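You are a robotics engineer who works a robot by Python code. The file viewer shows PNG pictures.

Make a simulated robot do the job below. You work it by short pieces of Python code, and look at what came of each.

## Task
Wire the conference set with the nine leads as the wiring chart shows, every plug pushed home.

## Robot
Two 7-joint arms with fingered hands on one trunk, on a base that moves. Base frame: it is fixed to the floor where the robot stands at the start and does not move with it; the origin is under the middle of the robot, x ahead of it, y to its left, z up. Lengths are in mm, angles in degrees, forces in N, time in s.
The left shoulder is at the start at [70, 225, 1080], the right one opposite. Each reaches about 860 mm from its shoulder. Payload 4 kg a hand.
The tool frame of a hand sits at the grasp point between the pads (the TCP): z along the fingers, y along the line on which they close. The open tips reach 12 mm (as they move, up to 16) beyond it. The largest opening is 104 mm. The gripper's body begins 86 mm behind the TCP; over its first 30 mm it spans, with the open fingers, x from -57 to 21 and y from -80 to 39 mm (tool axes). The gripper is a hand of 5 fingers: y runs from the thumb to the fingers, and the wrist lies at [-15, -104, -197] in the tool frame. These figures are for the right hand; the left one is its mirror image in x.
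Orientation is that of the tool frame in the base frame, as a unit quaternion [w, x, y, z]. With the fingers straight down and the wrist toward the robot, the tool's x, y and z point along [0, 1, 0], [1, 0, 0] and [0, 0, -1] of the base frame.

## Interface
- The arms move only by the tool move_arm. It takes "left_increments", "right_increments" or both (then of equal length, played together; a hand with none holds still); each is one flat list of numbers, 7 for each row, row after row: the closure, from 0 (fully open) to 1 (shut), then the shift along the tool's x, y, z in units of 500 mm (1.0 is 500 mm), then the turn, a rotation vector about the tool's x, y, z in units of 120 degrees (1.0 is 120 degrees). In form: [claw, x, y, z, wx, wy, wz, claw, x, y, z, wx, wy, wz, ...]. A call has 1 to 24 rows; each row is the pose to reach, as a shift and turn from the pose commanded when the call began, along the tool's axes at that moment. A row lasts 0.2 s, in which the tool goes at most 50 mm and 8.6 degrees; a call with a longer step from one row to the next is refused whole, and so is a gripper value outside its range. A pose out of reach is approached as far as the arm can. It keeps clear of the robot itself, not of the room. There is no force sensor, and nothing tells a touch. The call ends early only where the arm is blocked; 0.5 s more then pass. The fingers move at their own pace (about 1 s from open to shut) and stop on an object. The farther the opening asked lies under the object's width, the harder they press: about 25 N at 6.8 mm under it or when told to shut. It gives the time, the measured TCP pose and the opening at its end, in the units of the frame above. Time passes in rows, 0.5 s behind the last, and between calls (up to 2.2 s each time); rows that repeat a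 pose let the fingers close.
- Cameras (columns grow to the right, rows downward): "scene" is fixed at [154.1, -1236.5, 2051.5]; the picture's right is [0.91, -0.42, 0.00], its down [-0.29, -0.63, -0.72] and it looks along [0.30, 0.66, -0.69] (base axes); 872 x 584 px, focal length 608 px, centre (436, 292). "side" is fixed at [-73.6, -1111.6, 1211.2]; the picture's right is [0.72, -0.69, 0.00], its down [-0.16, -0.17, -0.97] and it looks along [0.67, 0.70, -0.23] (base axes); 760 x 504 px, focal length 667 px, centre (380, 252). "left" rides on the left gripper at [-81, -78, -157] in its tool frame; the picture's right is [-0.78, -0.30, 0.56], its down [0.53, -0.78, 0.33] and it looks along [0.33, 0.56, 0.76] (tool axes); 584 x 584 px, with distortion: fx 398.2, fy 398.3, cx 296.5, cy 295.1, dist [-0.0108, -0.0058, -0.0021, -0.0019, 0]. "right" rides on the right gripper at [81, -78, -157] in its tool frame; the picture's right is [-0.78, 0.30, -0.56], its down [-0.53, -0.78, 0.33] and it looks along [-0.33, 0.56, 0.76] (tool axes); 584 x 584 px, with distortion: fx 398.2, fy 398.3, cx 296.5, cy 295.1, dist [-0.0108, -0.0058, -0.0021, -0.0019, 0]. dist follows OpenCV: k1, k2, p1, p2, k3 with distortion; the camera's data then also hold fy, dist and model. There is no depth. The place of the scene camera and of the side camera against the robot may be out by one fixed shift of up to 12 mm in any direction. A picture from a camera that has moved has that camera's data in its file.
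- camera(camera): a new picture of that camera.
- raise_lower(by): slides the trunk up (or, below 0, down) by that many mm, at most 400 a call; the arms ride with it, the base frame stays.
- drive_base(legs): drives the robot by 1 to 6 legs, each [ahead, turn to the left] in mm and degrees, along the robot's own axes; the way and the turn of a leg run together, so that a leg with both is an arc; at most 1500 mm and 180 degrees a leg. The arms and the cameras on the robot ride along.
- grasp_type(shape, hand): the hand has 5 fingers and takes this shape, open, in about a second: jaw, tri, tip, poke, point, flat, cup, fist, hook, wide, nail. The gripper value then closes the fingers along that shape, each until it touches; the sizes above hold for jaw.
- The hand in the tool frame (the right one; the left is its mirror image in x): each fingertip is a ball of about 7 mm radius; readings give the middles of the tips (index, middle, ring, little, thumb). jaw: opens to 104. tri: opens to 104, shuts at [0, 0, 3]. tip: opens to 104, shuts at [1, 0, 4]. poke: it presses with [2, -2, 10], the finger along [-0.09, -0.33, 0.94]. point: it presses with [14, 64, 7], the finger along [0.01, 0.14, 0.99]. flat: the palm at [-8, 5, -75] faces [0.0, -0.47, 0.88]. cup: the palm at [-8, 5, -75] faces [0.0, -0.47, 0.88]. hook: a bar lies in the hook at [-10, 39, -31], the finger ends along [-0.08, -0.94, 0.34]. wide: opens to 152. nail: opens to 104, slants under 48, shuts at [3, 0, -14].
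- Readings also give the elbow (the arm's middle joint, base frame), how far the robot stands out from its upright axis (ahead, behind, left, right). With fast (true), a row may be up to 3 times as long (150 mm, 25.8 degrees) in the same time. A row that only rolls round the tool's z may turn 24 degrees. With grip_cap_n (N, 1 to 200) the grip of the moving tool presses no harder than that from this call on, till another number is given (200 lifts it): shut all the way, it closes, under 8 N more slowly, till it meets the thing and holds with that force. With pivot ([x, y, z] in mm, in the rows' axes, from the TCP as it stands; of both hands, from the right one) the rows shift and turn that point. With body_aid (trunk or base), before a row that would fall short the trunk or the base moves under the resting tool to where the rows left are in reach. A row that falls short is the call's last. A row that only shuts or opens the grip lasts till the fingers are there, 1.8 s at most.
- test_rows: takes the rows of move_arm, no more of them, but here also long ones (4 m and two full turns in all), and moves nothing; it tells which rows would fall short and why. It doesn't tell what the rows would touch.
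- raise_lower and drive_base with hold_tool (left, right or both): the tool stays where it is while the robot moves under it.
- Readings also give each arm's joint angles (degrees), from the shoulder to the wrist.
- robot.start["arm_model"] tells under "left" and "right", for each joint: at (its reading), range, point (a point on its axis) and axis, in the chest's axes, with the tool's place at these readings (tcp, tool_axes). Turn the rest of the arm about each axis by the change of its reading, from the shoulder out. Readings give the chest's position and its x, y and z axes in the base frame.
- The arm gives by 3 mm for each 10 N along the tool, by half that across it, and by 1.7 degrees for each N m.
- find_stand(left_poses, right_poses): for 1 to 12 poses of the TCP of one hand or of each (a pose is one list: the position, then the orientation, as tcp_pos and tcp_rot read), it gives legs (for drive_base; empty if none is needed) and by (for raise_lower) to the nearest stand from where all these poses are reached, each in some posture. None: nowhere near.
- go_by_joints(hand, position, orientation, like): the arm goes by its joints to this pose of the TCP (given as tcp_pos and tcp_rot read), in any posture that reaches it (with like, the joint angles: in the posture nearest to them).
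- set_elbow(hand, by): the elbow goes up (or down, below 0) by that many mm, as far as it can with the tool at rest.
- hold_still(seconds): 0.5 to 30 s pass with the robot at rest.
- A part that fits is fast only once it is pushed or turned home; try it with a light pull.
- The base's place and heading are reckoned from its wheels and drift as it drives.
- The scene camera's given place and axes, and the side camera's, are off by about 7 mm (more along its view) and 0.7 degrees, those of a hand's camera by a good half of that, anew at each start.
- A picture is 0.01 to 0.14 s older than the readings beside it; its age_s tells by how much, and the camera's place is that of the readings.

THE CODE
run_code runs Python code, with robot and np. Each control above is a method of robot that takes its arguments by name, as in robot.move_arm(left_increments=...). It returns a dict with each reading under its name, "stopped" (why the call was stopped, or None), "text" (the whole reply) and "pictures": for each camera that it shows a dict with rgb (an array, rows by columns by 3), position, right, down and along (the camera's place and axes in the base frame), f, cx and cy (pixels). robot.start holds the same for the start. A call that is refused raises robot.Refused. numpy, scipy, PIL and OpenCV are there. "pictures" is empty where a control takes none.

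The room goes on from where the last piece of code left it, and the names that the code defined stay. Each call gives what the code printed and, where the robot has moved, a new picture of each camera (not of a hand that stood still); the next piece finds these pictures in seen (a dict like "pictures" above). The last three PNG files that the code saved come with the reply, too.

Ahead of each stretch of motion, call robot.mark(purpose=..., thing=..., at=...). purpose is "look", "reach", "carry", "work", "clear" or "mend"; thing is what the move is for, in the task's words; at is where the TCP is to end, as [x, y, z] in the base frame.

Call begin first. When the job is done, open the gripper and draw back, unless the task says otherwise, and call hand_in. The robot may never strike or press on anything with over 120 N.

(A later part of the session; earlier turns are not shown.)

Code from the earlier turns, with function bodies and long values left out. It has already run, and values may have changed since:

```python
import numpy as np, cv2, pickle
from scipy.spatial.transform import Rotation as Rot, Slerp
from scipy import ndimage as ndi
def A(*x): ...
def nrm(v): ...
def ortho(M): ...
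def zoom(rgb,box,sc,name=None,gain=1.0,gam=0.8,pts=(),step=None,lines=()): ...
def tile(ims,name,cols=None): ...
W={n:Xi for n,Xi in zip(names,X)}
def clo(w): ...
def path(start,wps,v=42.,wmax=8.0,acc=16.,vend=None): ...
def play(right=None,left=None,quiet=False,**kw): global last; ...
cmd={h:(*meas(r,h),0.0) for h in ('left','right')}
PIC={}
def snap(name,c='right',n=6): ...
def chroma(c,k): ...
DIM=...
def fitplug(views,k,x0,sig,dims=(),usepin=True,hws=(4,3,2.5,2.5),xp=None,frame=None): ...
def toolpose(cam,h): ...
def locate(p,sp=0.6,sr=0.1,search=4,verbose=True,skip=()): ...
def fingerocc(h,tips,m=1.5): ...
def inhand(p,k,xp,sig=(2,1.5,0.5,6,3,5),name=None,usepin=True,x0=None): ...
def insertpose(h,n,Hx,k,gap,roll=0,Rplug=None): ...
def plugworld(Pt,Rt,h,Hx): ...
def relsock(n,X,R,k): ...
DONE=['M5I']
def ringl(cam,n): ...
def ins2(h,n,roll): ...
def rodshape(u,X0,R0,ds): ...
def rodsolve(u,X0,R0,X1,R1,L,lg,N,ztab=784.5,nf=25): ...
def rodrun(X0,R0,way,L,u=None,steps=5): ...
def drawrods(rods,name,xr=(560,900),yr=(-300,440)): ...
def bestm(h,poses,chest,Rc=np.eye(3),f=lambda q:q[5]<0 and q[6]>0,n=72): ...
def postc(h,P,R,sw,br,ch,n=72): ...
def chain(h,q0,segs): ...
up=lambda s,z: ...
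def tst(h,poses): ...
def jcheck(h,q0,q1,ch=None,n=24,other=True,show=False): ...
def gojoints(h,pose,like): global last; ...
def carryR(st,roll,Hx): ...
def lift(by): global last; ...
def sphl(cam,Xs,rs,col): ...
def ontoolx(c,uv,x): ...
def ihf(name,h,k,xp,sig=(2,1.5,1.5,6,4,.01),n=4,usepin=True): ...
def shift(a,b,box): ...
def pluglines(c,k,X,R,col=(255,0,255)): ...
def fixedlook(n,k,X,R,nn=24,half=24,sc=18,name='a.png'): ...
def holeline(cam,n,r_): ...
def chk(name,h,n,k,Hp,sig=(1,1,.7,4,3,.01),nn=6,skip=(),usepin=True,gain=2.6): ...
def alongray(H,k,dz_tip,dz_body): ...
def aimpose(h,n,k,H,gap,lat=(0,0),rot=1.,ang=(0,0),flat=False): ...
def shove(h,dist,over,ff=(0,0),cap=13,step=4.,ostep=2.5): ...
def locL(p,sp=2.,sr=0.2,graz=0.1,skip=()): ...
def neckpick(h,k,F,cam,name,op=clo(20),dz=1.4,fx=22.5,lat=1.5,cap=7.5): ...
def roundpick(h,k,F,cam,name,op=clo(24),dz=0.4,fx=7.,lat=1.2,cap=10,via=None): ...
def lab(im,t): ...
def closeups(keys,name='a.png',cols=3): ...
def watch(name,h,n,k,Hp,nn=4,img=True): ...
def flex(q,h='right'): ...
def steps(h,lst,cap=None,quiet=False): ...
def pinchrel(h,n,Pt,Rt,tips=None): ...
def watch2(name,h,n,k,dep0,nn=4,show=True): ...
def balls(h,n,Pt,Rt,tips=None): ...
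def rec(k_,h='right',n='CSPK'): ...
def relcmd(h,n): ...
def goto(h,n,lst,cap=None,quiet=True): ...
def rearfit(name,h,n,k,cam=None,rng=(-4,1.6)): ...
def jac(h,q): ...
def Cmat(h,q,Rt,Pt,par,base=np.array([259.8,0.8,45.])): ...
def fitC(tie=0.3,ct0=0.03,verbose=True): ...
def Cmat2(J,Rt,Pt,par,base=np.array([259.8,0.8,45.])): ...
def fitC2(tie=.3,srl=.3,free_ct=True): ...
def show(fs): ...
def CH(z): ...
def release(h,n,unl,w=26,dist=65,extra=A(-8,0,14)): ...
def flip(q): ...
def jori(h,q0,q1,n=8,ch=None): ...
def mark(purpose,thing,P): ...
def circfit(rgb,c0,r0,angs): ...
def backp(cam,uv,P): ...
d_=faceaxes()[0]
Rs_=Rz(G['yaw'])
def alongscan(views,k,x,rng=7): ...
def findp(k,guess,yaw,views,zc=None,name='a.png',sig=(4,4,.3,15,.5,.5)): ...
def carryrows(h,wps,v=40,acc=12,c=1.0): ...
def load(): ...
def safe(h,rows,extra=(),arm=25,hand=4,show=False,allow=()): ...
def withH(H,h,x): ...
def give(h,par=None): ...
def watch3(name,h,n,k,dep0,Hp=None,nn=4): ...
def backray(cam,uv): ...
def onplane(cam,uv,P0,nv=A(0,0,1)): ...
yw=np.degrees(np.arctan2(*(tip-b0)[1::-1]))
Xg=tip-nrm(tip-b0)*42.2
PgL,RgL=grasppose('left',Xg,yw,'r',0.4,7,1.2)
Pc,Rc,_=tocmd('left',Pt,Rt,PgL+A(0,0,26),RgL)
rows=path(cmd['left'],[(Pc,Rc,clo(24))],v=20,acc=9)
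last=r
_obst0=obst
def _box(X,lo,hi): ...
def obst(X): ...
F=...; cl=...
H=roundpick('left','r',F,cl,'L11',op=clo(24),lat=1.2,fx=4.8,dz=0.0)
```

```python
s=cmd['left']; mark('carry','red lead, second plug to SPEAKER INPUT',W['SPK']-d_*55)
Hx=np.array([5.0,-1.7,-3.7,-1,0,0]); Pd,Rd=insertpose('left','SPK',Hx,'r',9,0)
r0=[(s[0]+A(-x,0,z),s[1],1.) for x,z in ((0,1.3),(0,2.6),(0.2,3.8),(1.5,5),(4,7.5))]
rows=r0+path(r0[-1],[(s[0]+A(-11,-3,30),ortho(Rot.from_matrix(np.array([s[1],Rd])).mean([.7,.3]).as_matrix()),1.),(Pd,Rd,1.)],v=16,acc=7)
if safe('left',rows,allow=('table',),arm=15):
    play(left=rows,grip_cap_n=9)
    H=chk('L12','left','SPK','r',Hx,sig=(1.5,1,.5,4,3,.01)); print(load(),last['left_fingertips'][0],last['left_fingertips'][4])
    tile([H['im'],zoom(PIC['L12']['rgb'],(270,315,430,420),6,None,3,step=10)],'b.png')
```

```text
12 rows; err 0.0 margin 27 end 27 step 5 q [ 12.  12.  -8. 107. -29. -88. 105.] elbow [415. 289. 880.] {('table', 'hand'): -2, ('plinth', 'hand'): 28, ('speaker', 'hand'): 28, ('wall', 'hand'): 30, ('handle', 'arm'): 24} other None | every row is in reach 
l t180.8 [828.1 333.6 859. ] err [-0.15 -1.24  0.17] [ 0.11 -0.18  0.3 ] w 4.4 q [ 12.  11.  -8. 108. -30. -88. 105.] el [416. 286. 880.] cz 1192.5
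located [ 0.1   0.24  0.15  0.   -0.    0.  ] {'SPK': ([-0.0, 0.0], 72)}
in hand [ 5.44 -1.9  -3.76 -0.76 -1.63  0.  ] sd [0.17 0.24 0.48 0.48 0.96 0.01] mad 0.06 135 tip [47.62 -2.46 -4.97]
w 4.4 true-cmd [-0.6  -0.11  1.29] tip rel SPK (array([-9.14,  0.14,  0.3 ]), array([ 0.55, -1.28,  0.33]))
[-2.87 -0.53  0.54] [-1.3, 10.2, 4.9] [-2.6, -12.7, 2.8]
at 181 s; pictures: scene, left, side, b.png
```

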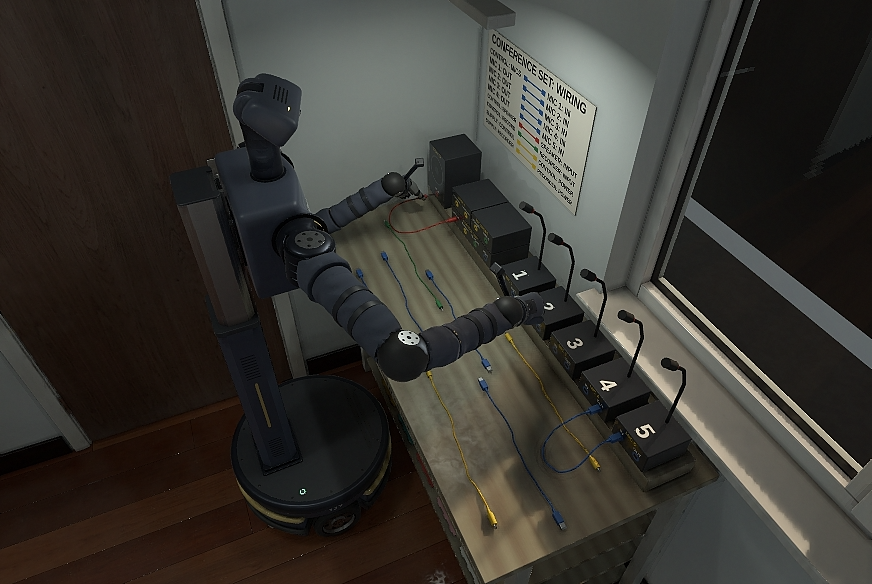

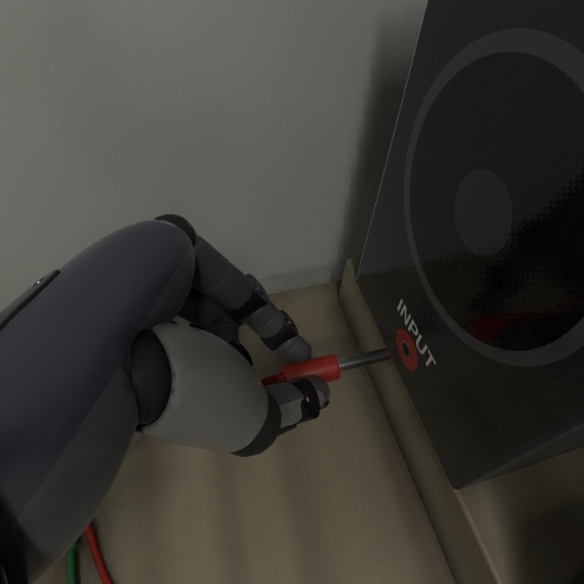

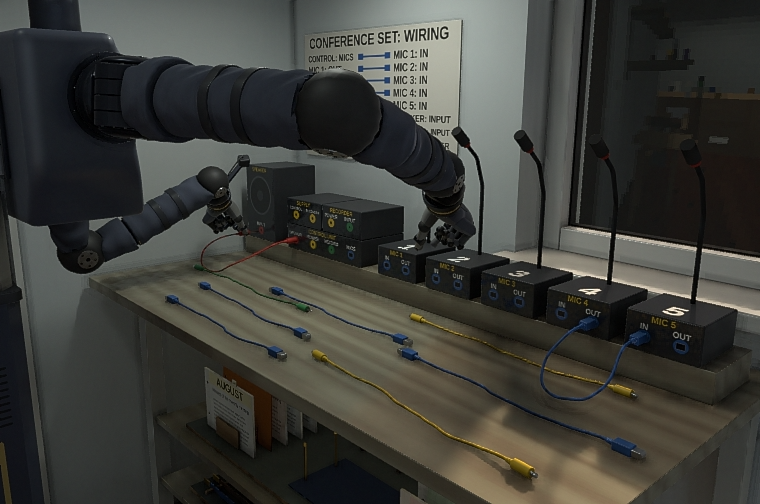

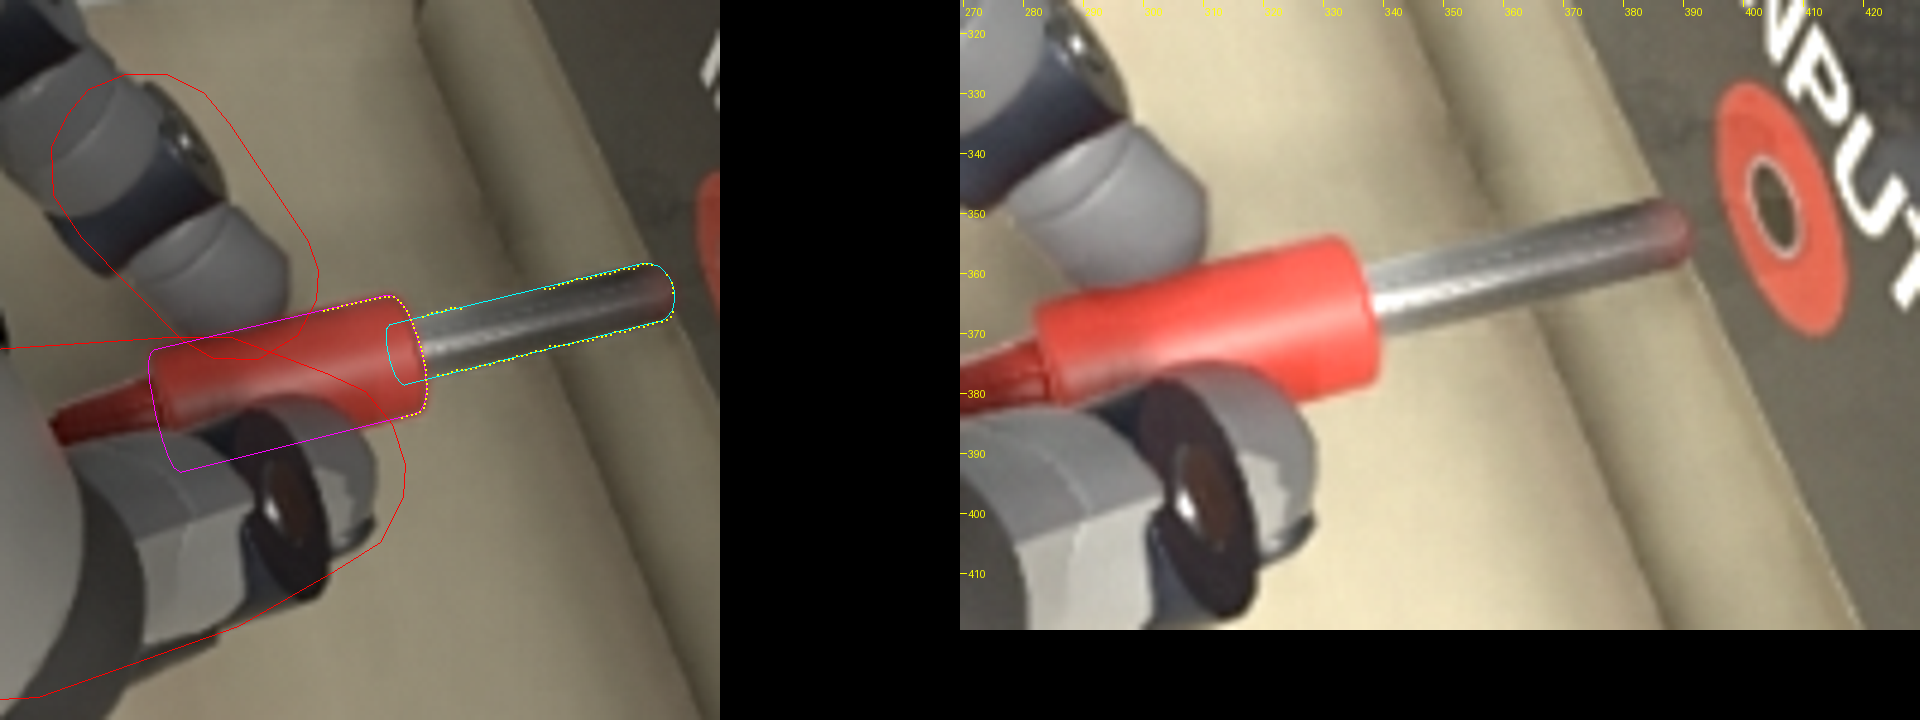

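```python
mark('work','red plug into SPEAKER INPUT',W['SPK']-d_*20)
steps('left',[(4,-0.1,0),(7.5,-0.1,0),(9.5,-0.1,0),(11.0,-0.1,0)])
def probe(name,h,n,k,H0,nn=5,half=32):
    """compare the plug in the hand with the picture before; show the tip at the ring"""
    p=snap(name,h,nn); cam=locate(p,1.5,0.15,search=4,skip=list(DONE),verbose=False); Pt,Rt=toolpose(cam,h)
    Hn=inhand(p,k,H0['x'],sig=(3,1.5,.1,4,.1,.01),usepin=False); X,R=plugworld(Pt,Rt,h,Hn['x']); rel=relsock(n,X,R,k)
    print('  moved in hand',Hn['x']-H0['x'],'\n  tip',rel[0],'ang',rel[1][:2],'true-cmd',Rs_.T@(Pt-cmd[h][0]),'load',load(),last[h+'_fingertips'][0],last[h+'_fingertips'][4],list(p['rings']))
    c=cam.proj(W[n]-d_*6); box=(c[0]-half,c[1]-half*.8,c[0]+half,c[1]+half*.8); g=200/np.percentile(p['rgb'][330:430,200:400],98); D=DIM[k]
    tile([zoom(p['rgb'],box,420/half,None,g,step=10),zoom(p['rgb'],box,420/half,None,g,lines=pluglines(cam,k,W[n]-d_*(D['pl']+D['L']-rel[0][0]),Rs_)+[(ringl(cam,n),(0,255,0))])],'p%s.png'%name)
    Hn.update(Pt=Pt,Rt=Rt,rel=rel,Xw=X,Rw=R,cam=cam); return Hn
H2=probe('L13','left','SPK','r',H)
```

```text
l t181.9 [839.9 333.6 858.3] err [ 0.66 -0.83 -0.53] [ 0.   -0.17  0.26] w 4.4 q [ 14.  12.  -9. 105. -29. -88. 106.] el [424. 291. 881.] cz 1192.7
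in hand [ 5.51 -1.86 -3.76 -0.43 -1.63 -0.  ] sd [0.09 0.26 0.1  1.57 0.1  0.01] mad 0.03 46 tip [47.69 -2.18 -4.96]
  moved in hand [ 0.08  0.04  0.    0.33  0.   -0.  ] 
  tip [ 2.4  -0.25  0.18] ang [ 0.79 -1.39] true-cmd [-0.13 -0.61  1.25] load [-1.15  0.05 -0.03] [-1.3, 10.2, 4.9] [-2.6, -12.7, 2.8] ['SPK']
at 182 s; pictures: scene, left, side, pL13.png
```

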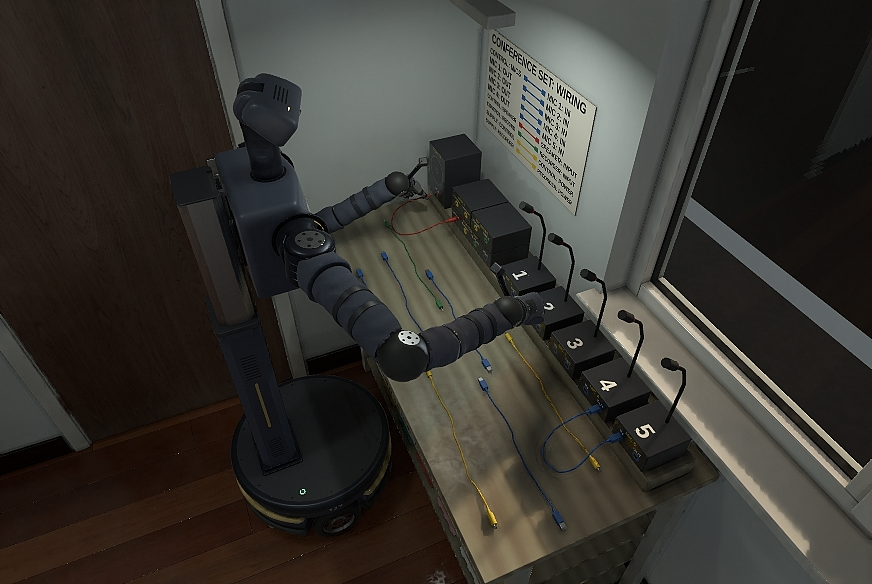

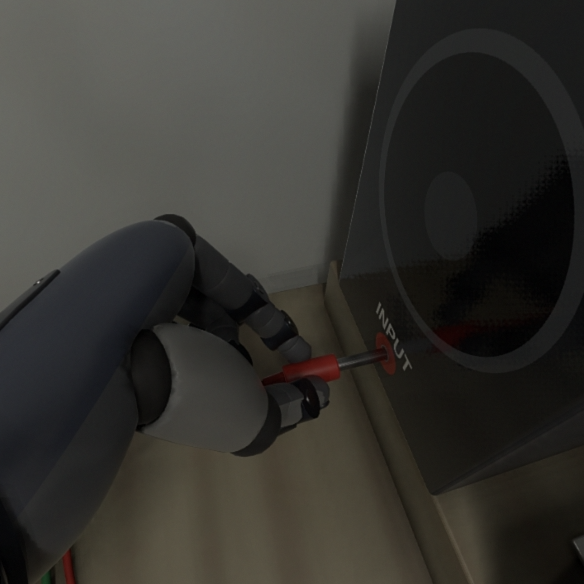

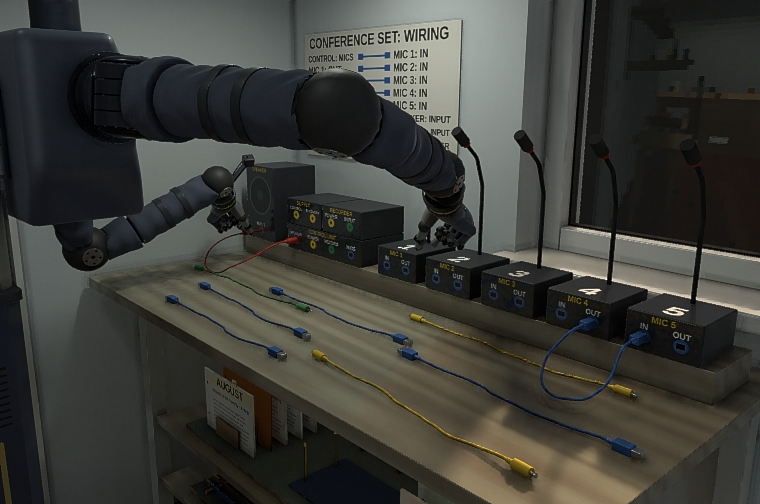

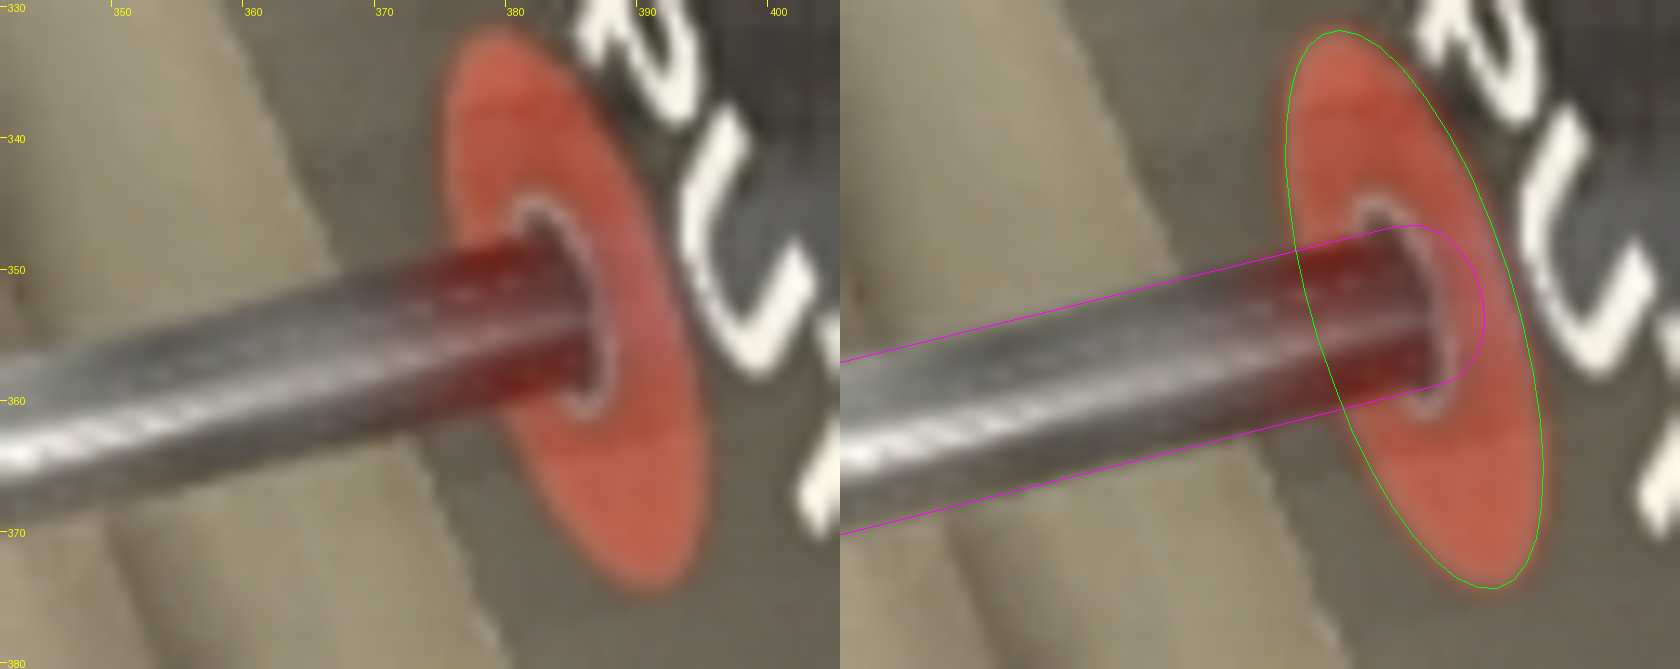

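```python
steps('left',[(1.7,0.1,0),(3.4,0.2,0),(5,0.2,0)])
H3=probe('L14','left','SPK','r',H2)
```

```text
l t183.0 [842.9 334.4 859. ] err [-1.34 -0.09  0.17] [ 0.15 -0.28  0.19] w 4.4 q [ 14.  12.  -9. 104. -29. -88. 106.] el [428. 291. 883.] cz 1192.7
in hand [ 5.52 -1.87 -3.76 -0.5  -1.63 -0.  ] sd [0.1  0.26 0.1  1.58 0.1  0.01] mad 0.04 46 tip [47.7  -2.24 -4.96]
  moved in hand [ 0.01 -0.01  0.   -0.07  0.   -0.  ] 
  tip [ 7.36  0.37 -0.56] ang [ 0.69 -1.35] true-cmd [-0.17 -0.1   0.48] load [-1.73 -0.53 -0.03] [-1.3, 10.2, 4.9] [-2.6, -12.7, 2.8] ['SPK']
at 183 s; pictures: scene, left, side, pL14.png
```

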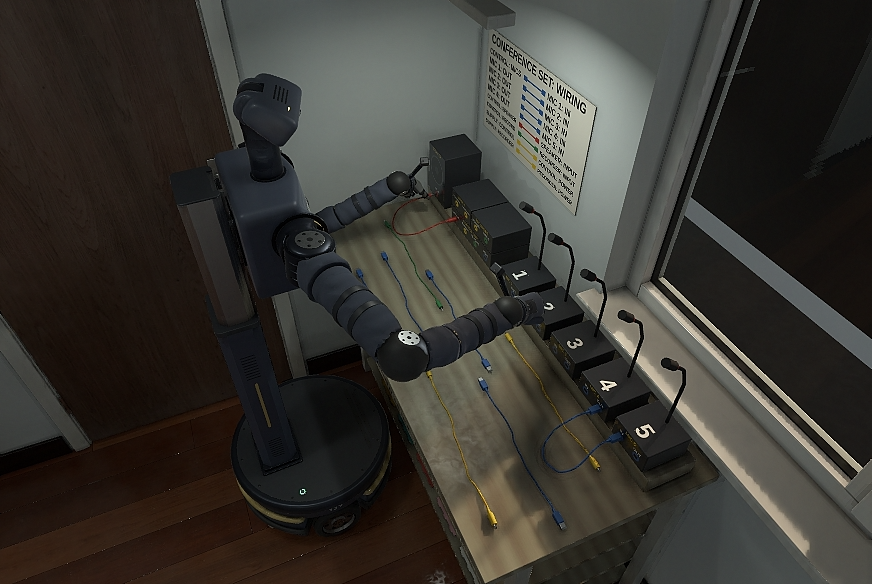

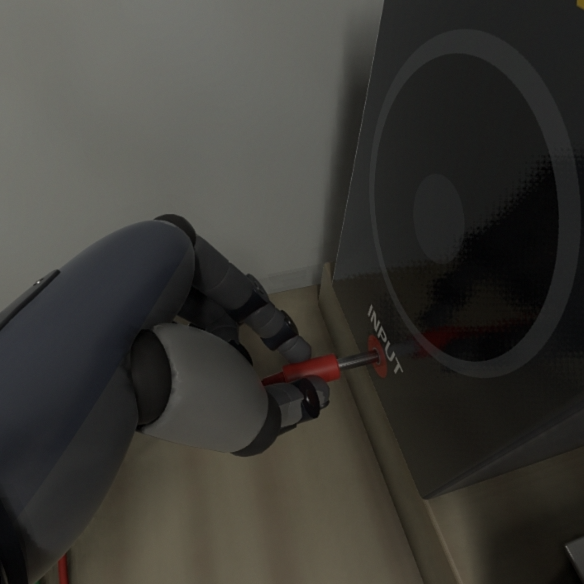

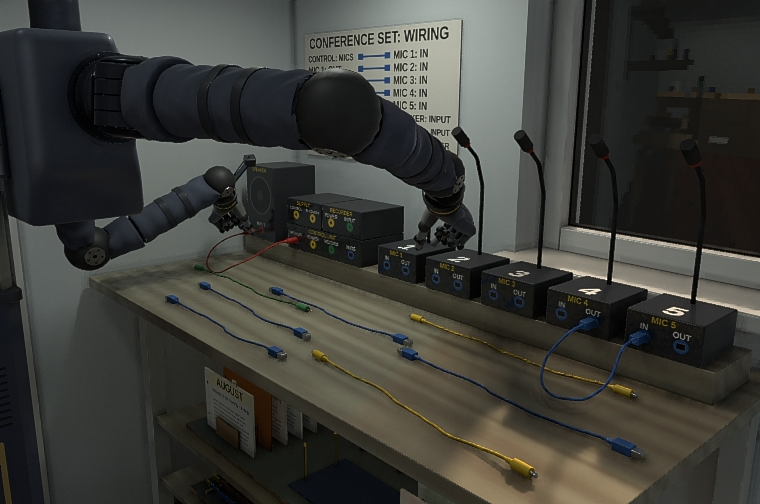

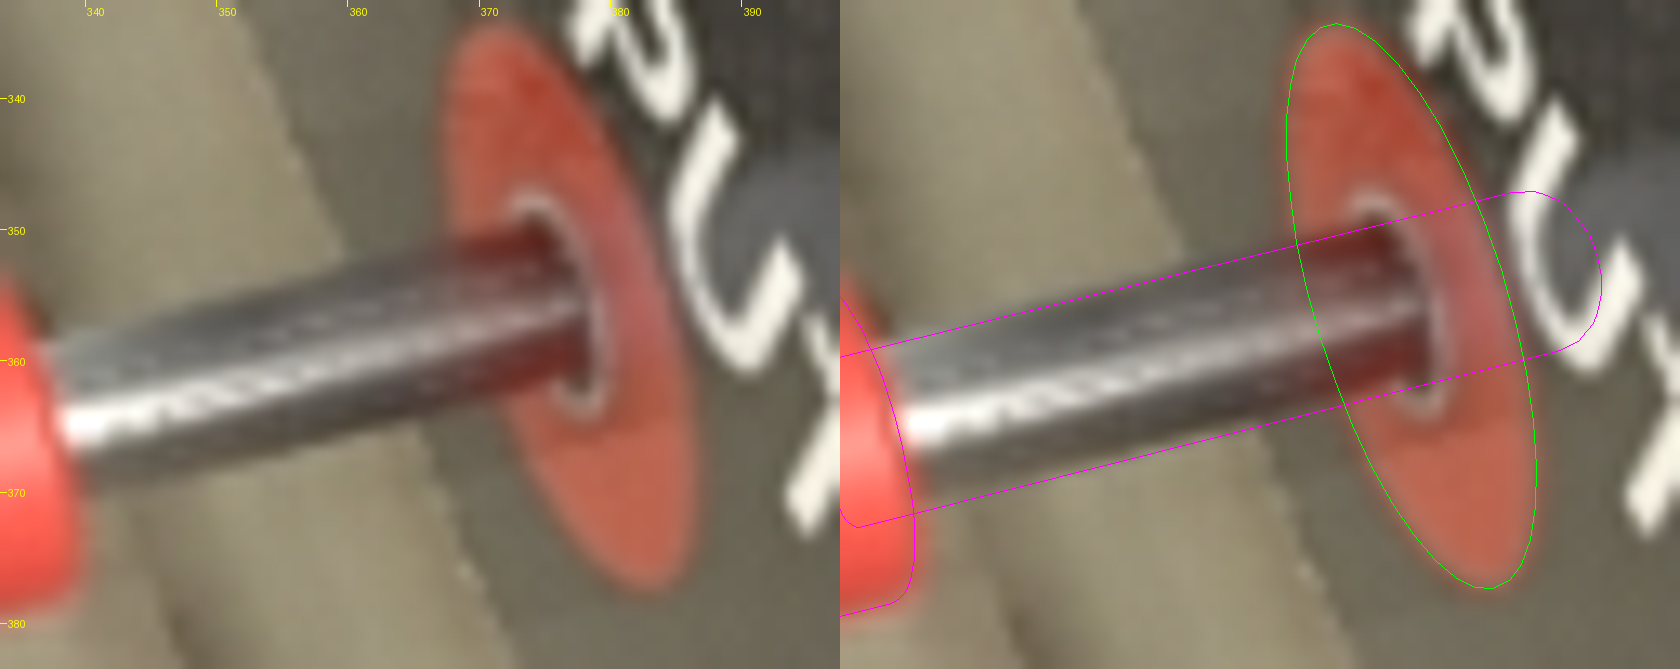

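```python
g,cx,M=give('left'); print('give',g,cx)
steps('left',[(0.8,-0.4,0),(2.5,-0.7,0.2),(4.5,-1.0,0.4),(6.5,-1.2,0.6)],cap=18)
def watch4(name,h,n,k,dep0,nn=4):
    p=snap(name,h,nn); cam=locate(p,1.5,0.15,search=4,skip=list(DONE),verbose=False); Pt,Rt=toolpose(cam,h); D=DIM[k]
    vw=[(p,cam,fingerocc(h,last[h+'_fingertips']))]; ch=chroma(p['rgb'],k); sc=[]; ds=np.arange(max(0,dep0-9),D['pl']+0.6,0.1); vd=nrm(W[n]-cam.C); sd=nrm(np.cross(d_,vd)); up_=np.cross(sd,d_); up_*=-np.sign(up_@vd)
    a=np.radians(np.arange(-60,61,6))[:,None]; rim=(np.sin(a)*sd+np.cos(a)*up_)*(D['w']-.2); br=p['rgb'].astype(float).sum(2)
    for x in ds:
        Xf=W[n]-d_*(D['pl']-x); f=lambda im,s:ndi.map_coordinates(im,cam.proj(Xf+rim+d_*s)[:,::-1].T,order=1); sc.append((f(ch,-.6)-f(ch,.6)).mean())
    dep=ds[int(np.argmax(sc))]; b=balls(h,n,Pt,Rt); m=(b[0]+b[1])/2
    print('  depth %.1f (%.0f)'%(dep,max(sc)),'mid',m,'sep %.1f'%np.linalg.norm(b[0]-b[1]),'pinch from body centre %.1f'%(m[0]+D['pl']+D['L']-dep),'true-cmd',Rs_.T@(Pt-cmd[h][0]),'load',load(),last[h+'_fingertips'][0],last[h+'_fingertips'][4],list(p['rings']))
    g=200/np.percentile(p['rgb'][330:430,200:400],98); box=(190,320,340,420) if h=='right' else (253,318,403,418)
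    tile([zoom(p['rgb'],box,6,None,g,step=10),zoom(p['rgb'],box,6,None,g,lines=pluglines(cam,k,W[n]-d_*(D['pl']+D['L']-dep),Rs_)+[(ringl(cam,n),(0,255,0))])],'w%s.png'%name)
    return dict(dep=dep,m=m,Pt=Pt,Rt=Rt,cam=cam)
w=watch4('L15','left','SPK','r',12)
```

```text
give [-1.    0.23 -0.12] 0.20177563929324813
l t184.3 [848.3 333.8 859.9] err [-2.41  0.7   0.47] [0.22 0.08 0.34] w 4.4 q [ 16.  13. -10. 103. -28. -89. 107.] el [435. 296. 887.] cz 1192.7
  depth 10.9 (42) mid [-33.42   0.25   2.37] sep 21.5 pinch from body centre -2.1 true-cmd [-2.25  0.63  0.34] load [-1.73 -3.39  1.68] [-0.3, 9.8, 3.8] [-0.9, -11.7, 2.9] ['SPK']
at 184 s; pictures: scene, left, side, wL15.png
```

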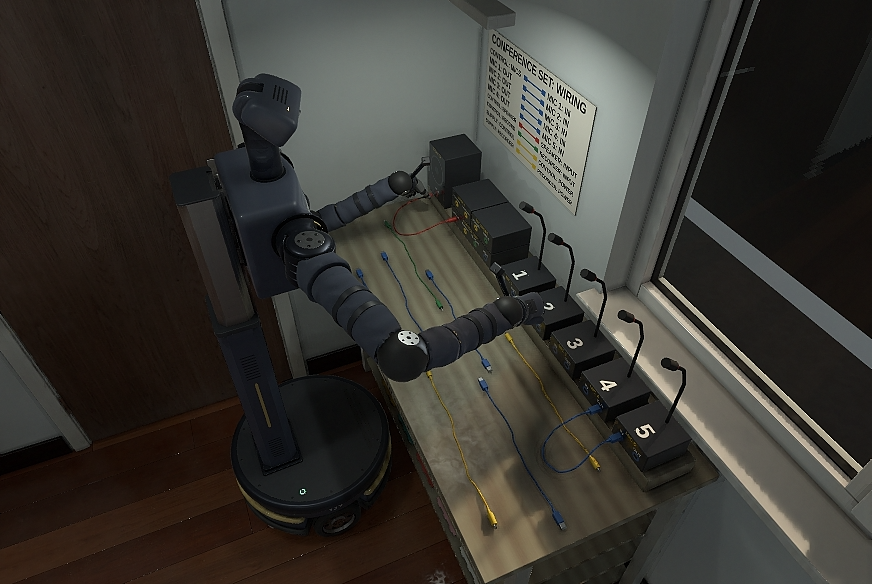

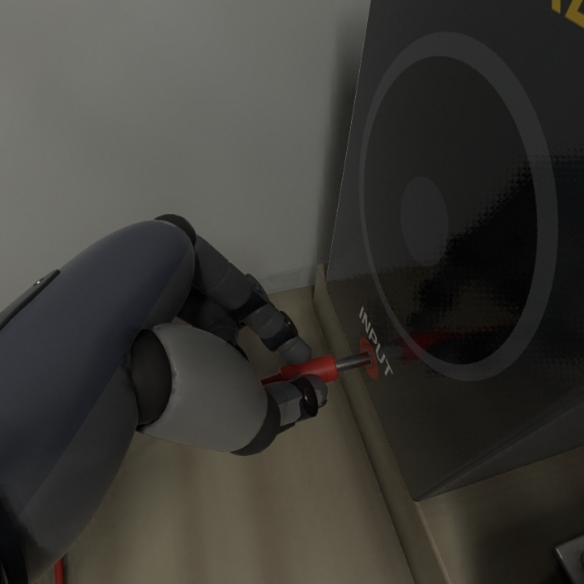

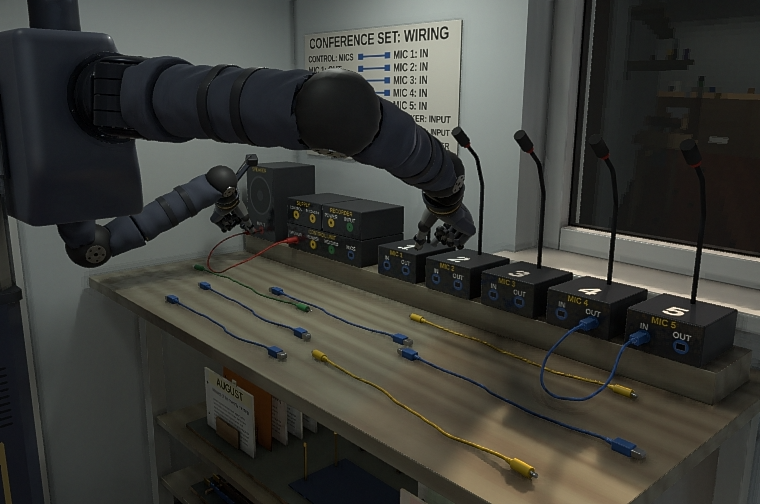

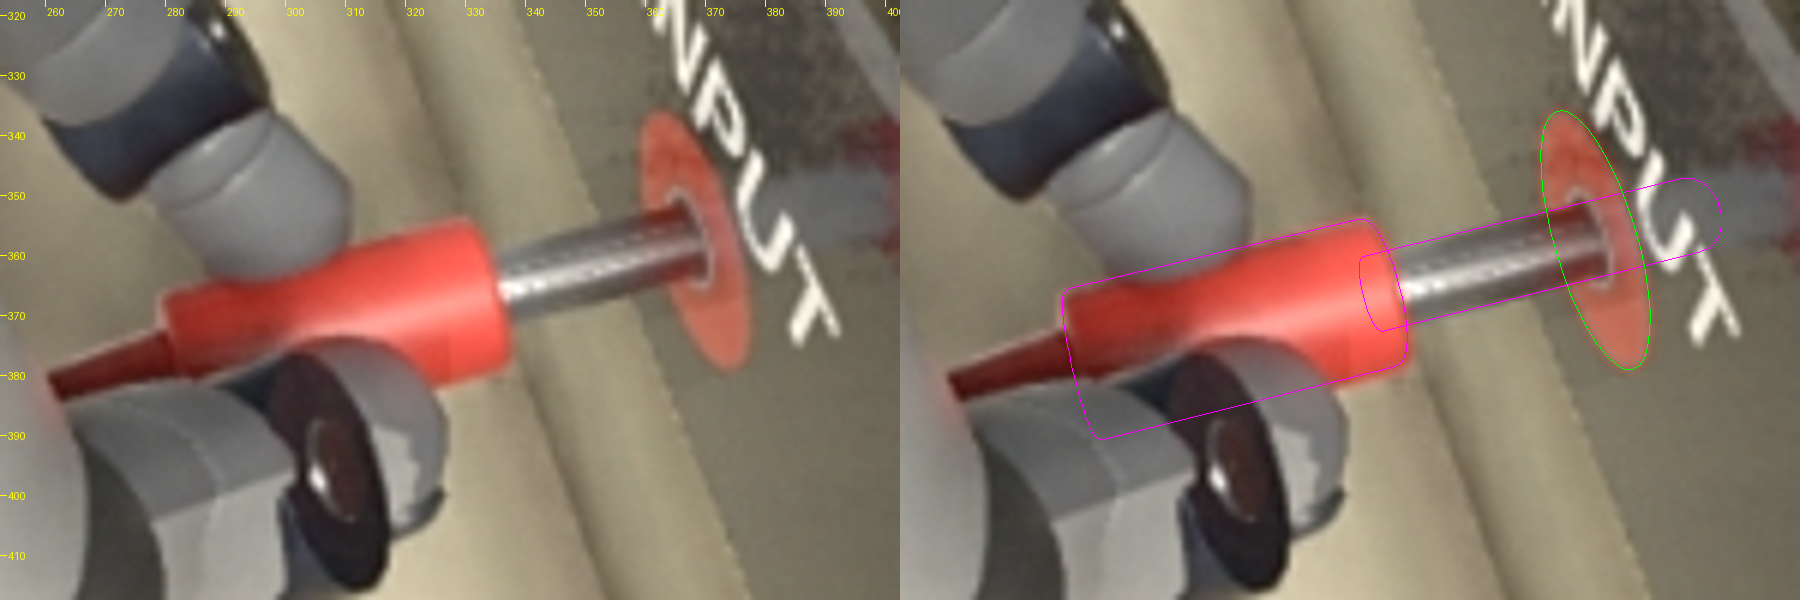

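```python
steps('left',[(2,-0.1,-0.4),(4.3,-0.3,-0.7),(6.6,-0.5,-0.8),(9,-0.6,-0.8)])
w=watch4('L16','left','SPK','r',17)
```

```text
l t185.4 [856.  334.6 860.6] err [-3.69  2.35  1.97] [0.18 0.08 0.44] w 4.2 q [ 17.  12. -10. 101. -28. -88. 107.] el [440. 291. 889.] cz 1193.3
  depth 17.8 (40) mid [-25.84   0.47   3.32] sep 20.4 pinch from body centre -1.4 true-cmd [-3.86  0.88  2.18] load [-0.58 -9.69  1.68] [-0.3, 9.8, 3.8] [-1.1, -10.6, 3.3] ['SPK']
at 185 s; pictures: scene, left, side, wL16.png
```

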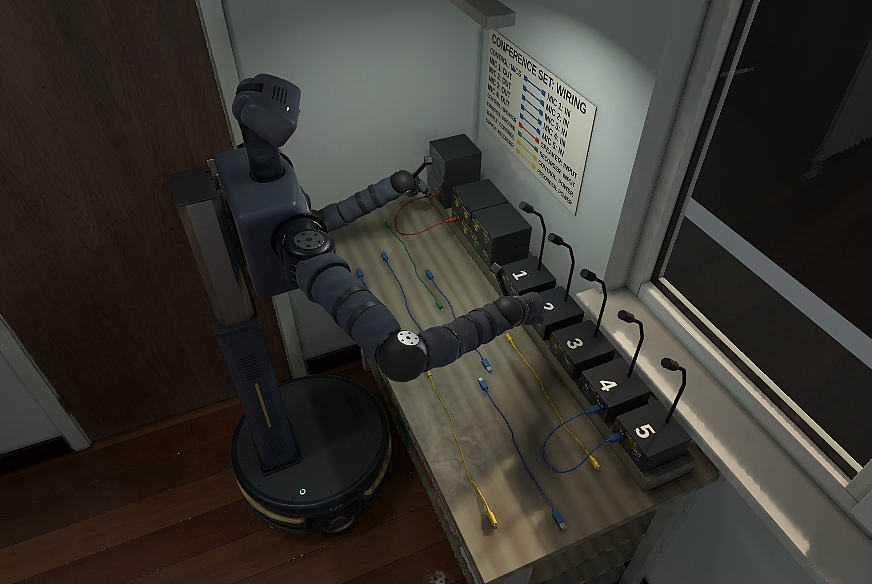

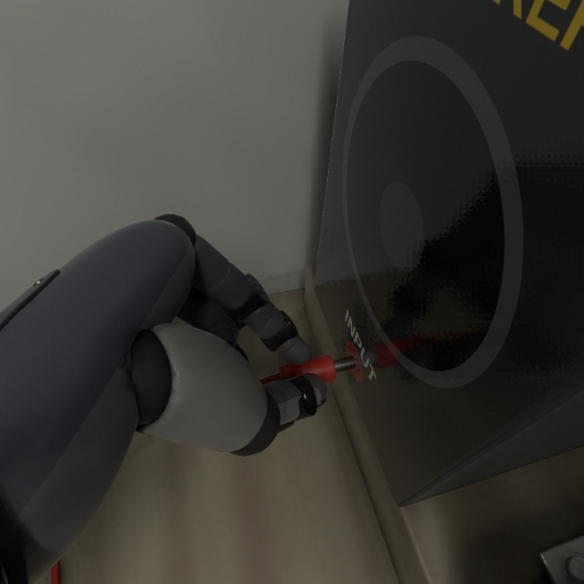

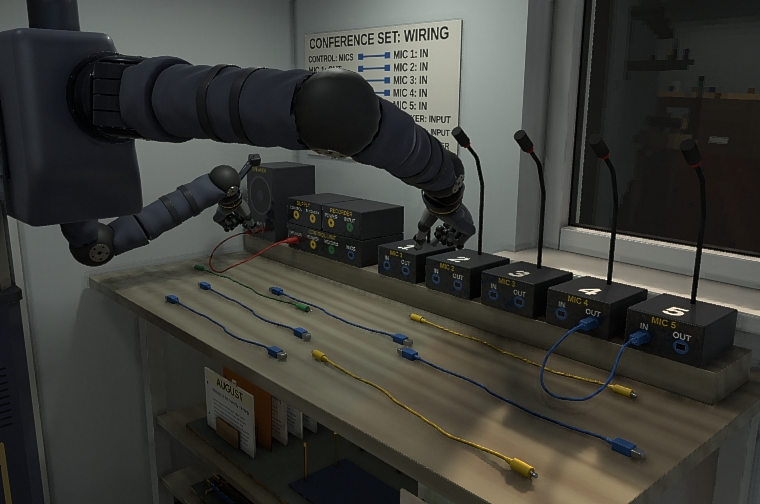

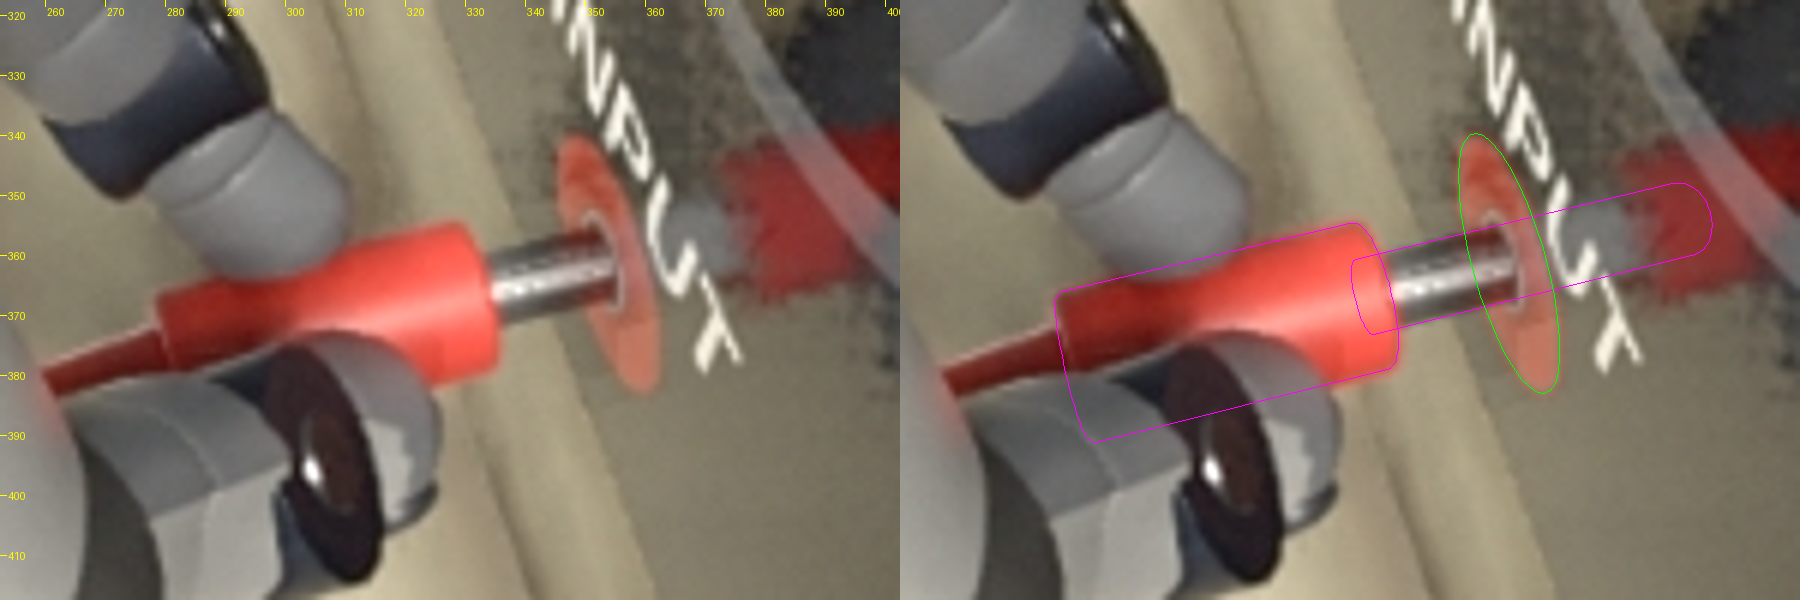

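```python
steps('left',[(-3.5,0.7,-0.3,1.0),(-3.8,0.7,-0.5,clo(17)),(-6.4,0.7,-1.9,clo(17)),(-6.4,0.7,-1.9,1.0)],cap=22)
w=watch4('L17','left','SPK','r',18)
```

```text
l t187.8 [853.6 332.4 856.1] err [ 0.29 -0.73 -0.63] [ 0.11 -0.07  0.3 ] w 8.2 q [ 16.  12. -10. 102. -28. -88. 107.] el [435. 295. 888.] cz 1192.2
  depth 18.1 (43) mid [-28.71   0.66  -1.14] sep 21.7 pinch from body centre -4.6 true-cmd [ 0.54  1.   -0.96] load [-2.3   0.05  0.54] [-0.3, 9.8, 3.8] [-0.4, -11.8, 1.3] ['SPK']
at 188 s; pictures: scene, left, side, wL17.png
```

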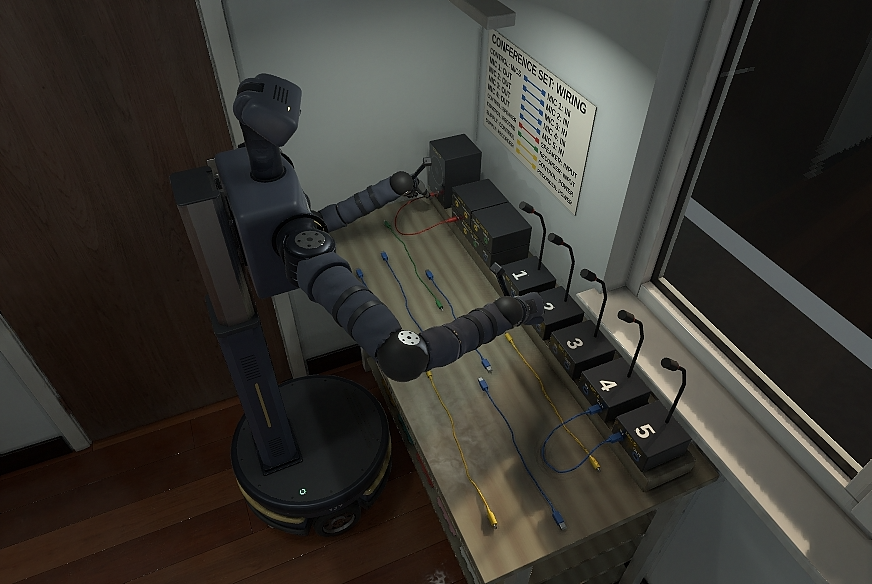

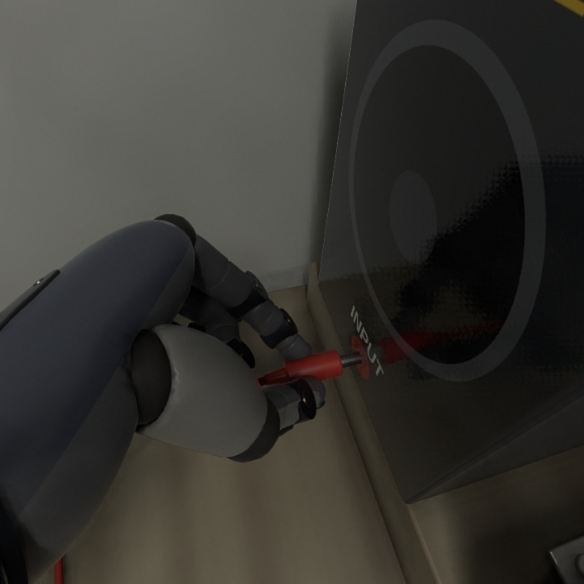

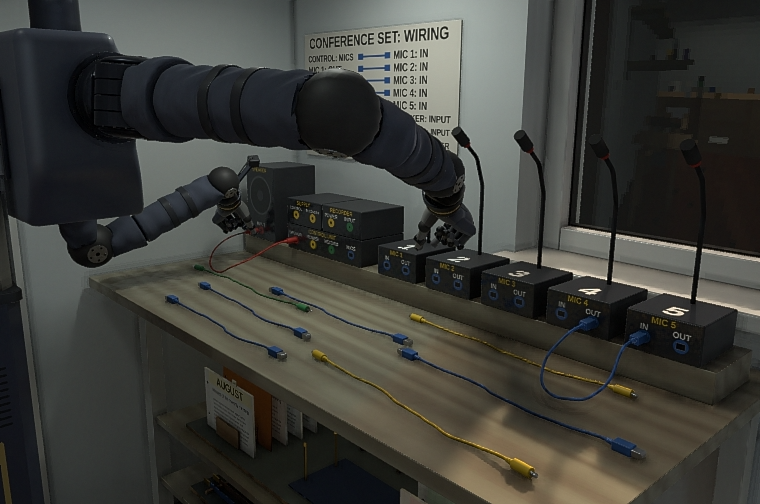

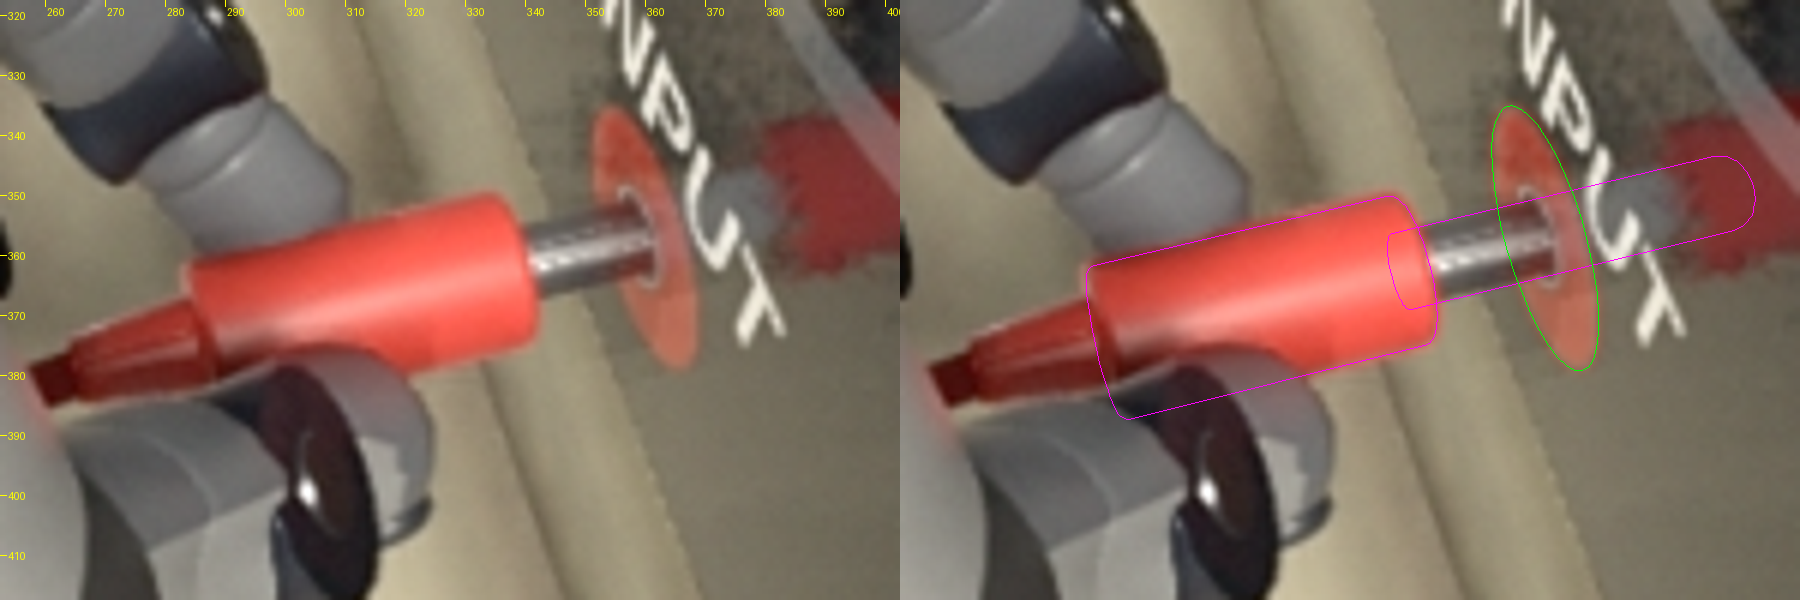

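```python
steps('left',[(2.2,-0.5,0.3),(4.5,-0.9,0.6),(7.5,-1.0,0.7),(10.5,-1.0,0.7),(13.5,-1.0,0.7),(16,-1.2,0.8),(18,-1.6,0.9)])
w=watch4('L18','left','SPK','r',26)
```

```text
l t189.5 [865.9 332.3 856.8] err [-5.36  1.28 -0.83] [0.04 0.08 0.52] w 8.2 q [ 18.  12. -10.  99. -28. -87. 107.] el [452. 288. 891.] cz 1192.3
  depth 29.9 (9) mid [-16.18  -0.65   0.82] sep 22.3 pinch from body centre -3.9 true-cmd [-4.69  1.59  0.87] load [-4.02 -8.55  0.54] [-0.3, 9.8, 3.8] [0.9, -12.4, 2.2] ['SPK']
at 190 s; pictures: scene, left, side, wL18.png
```

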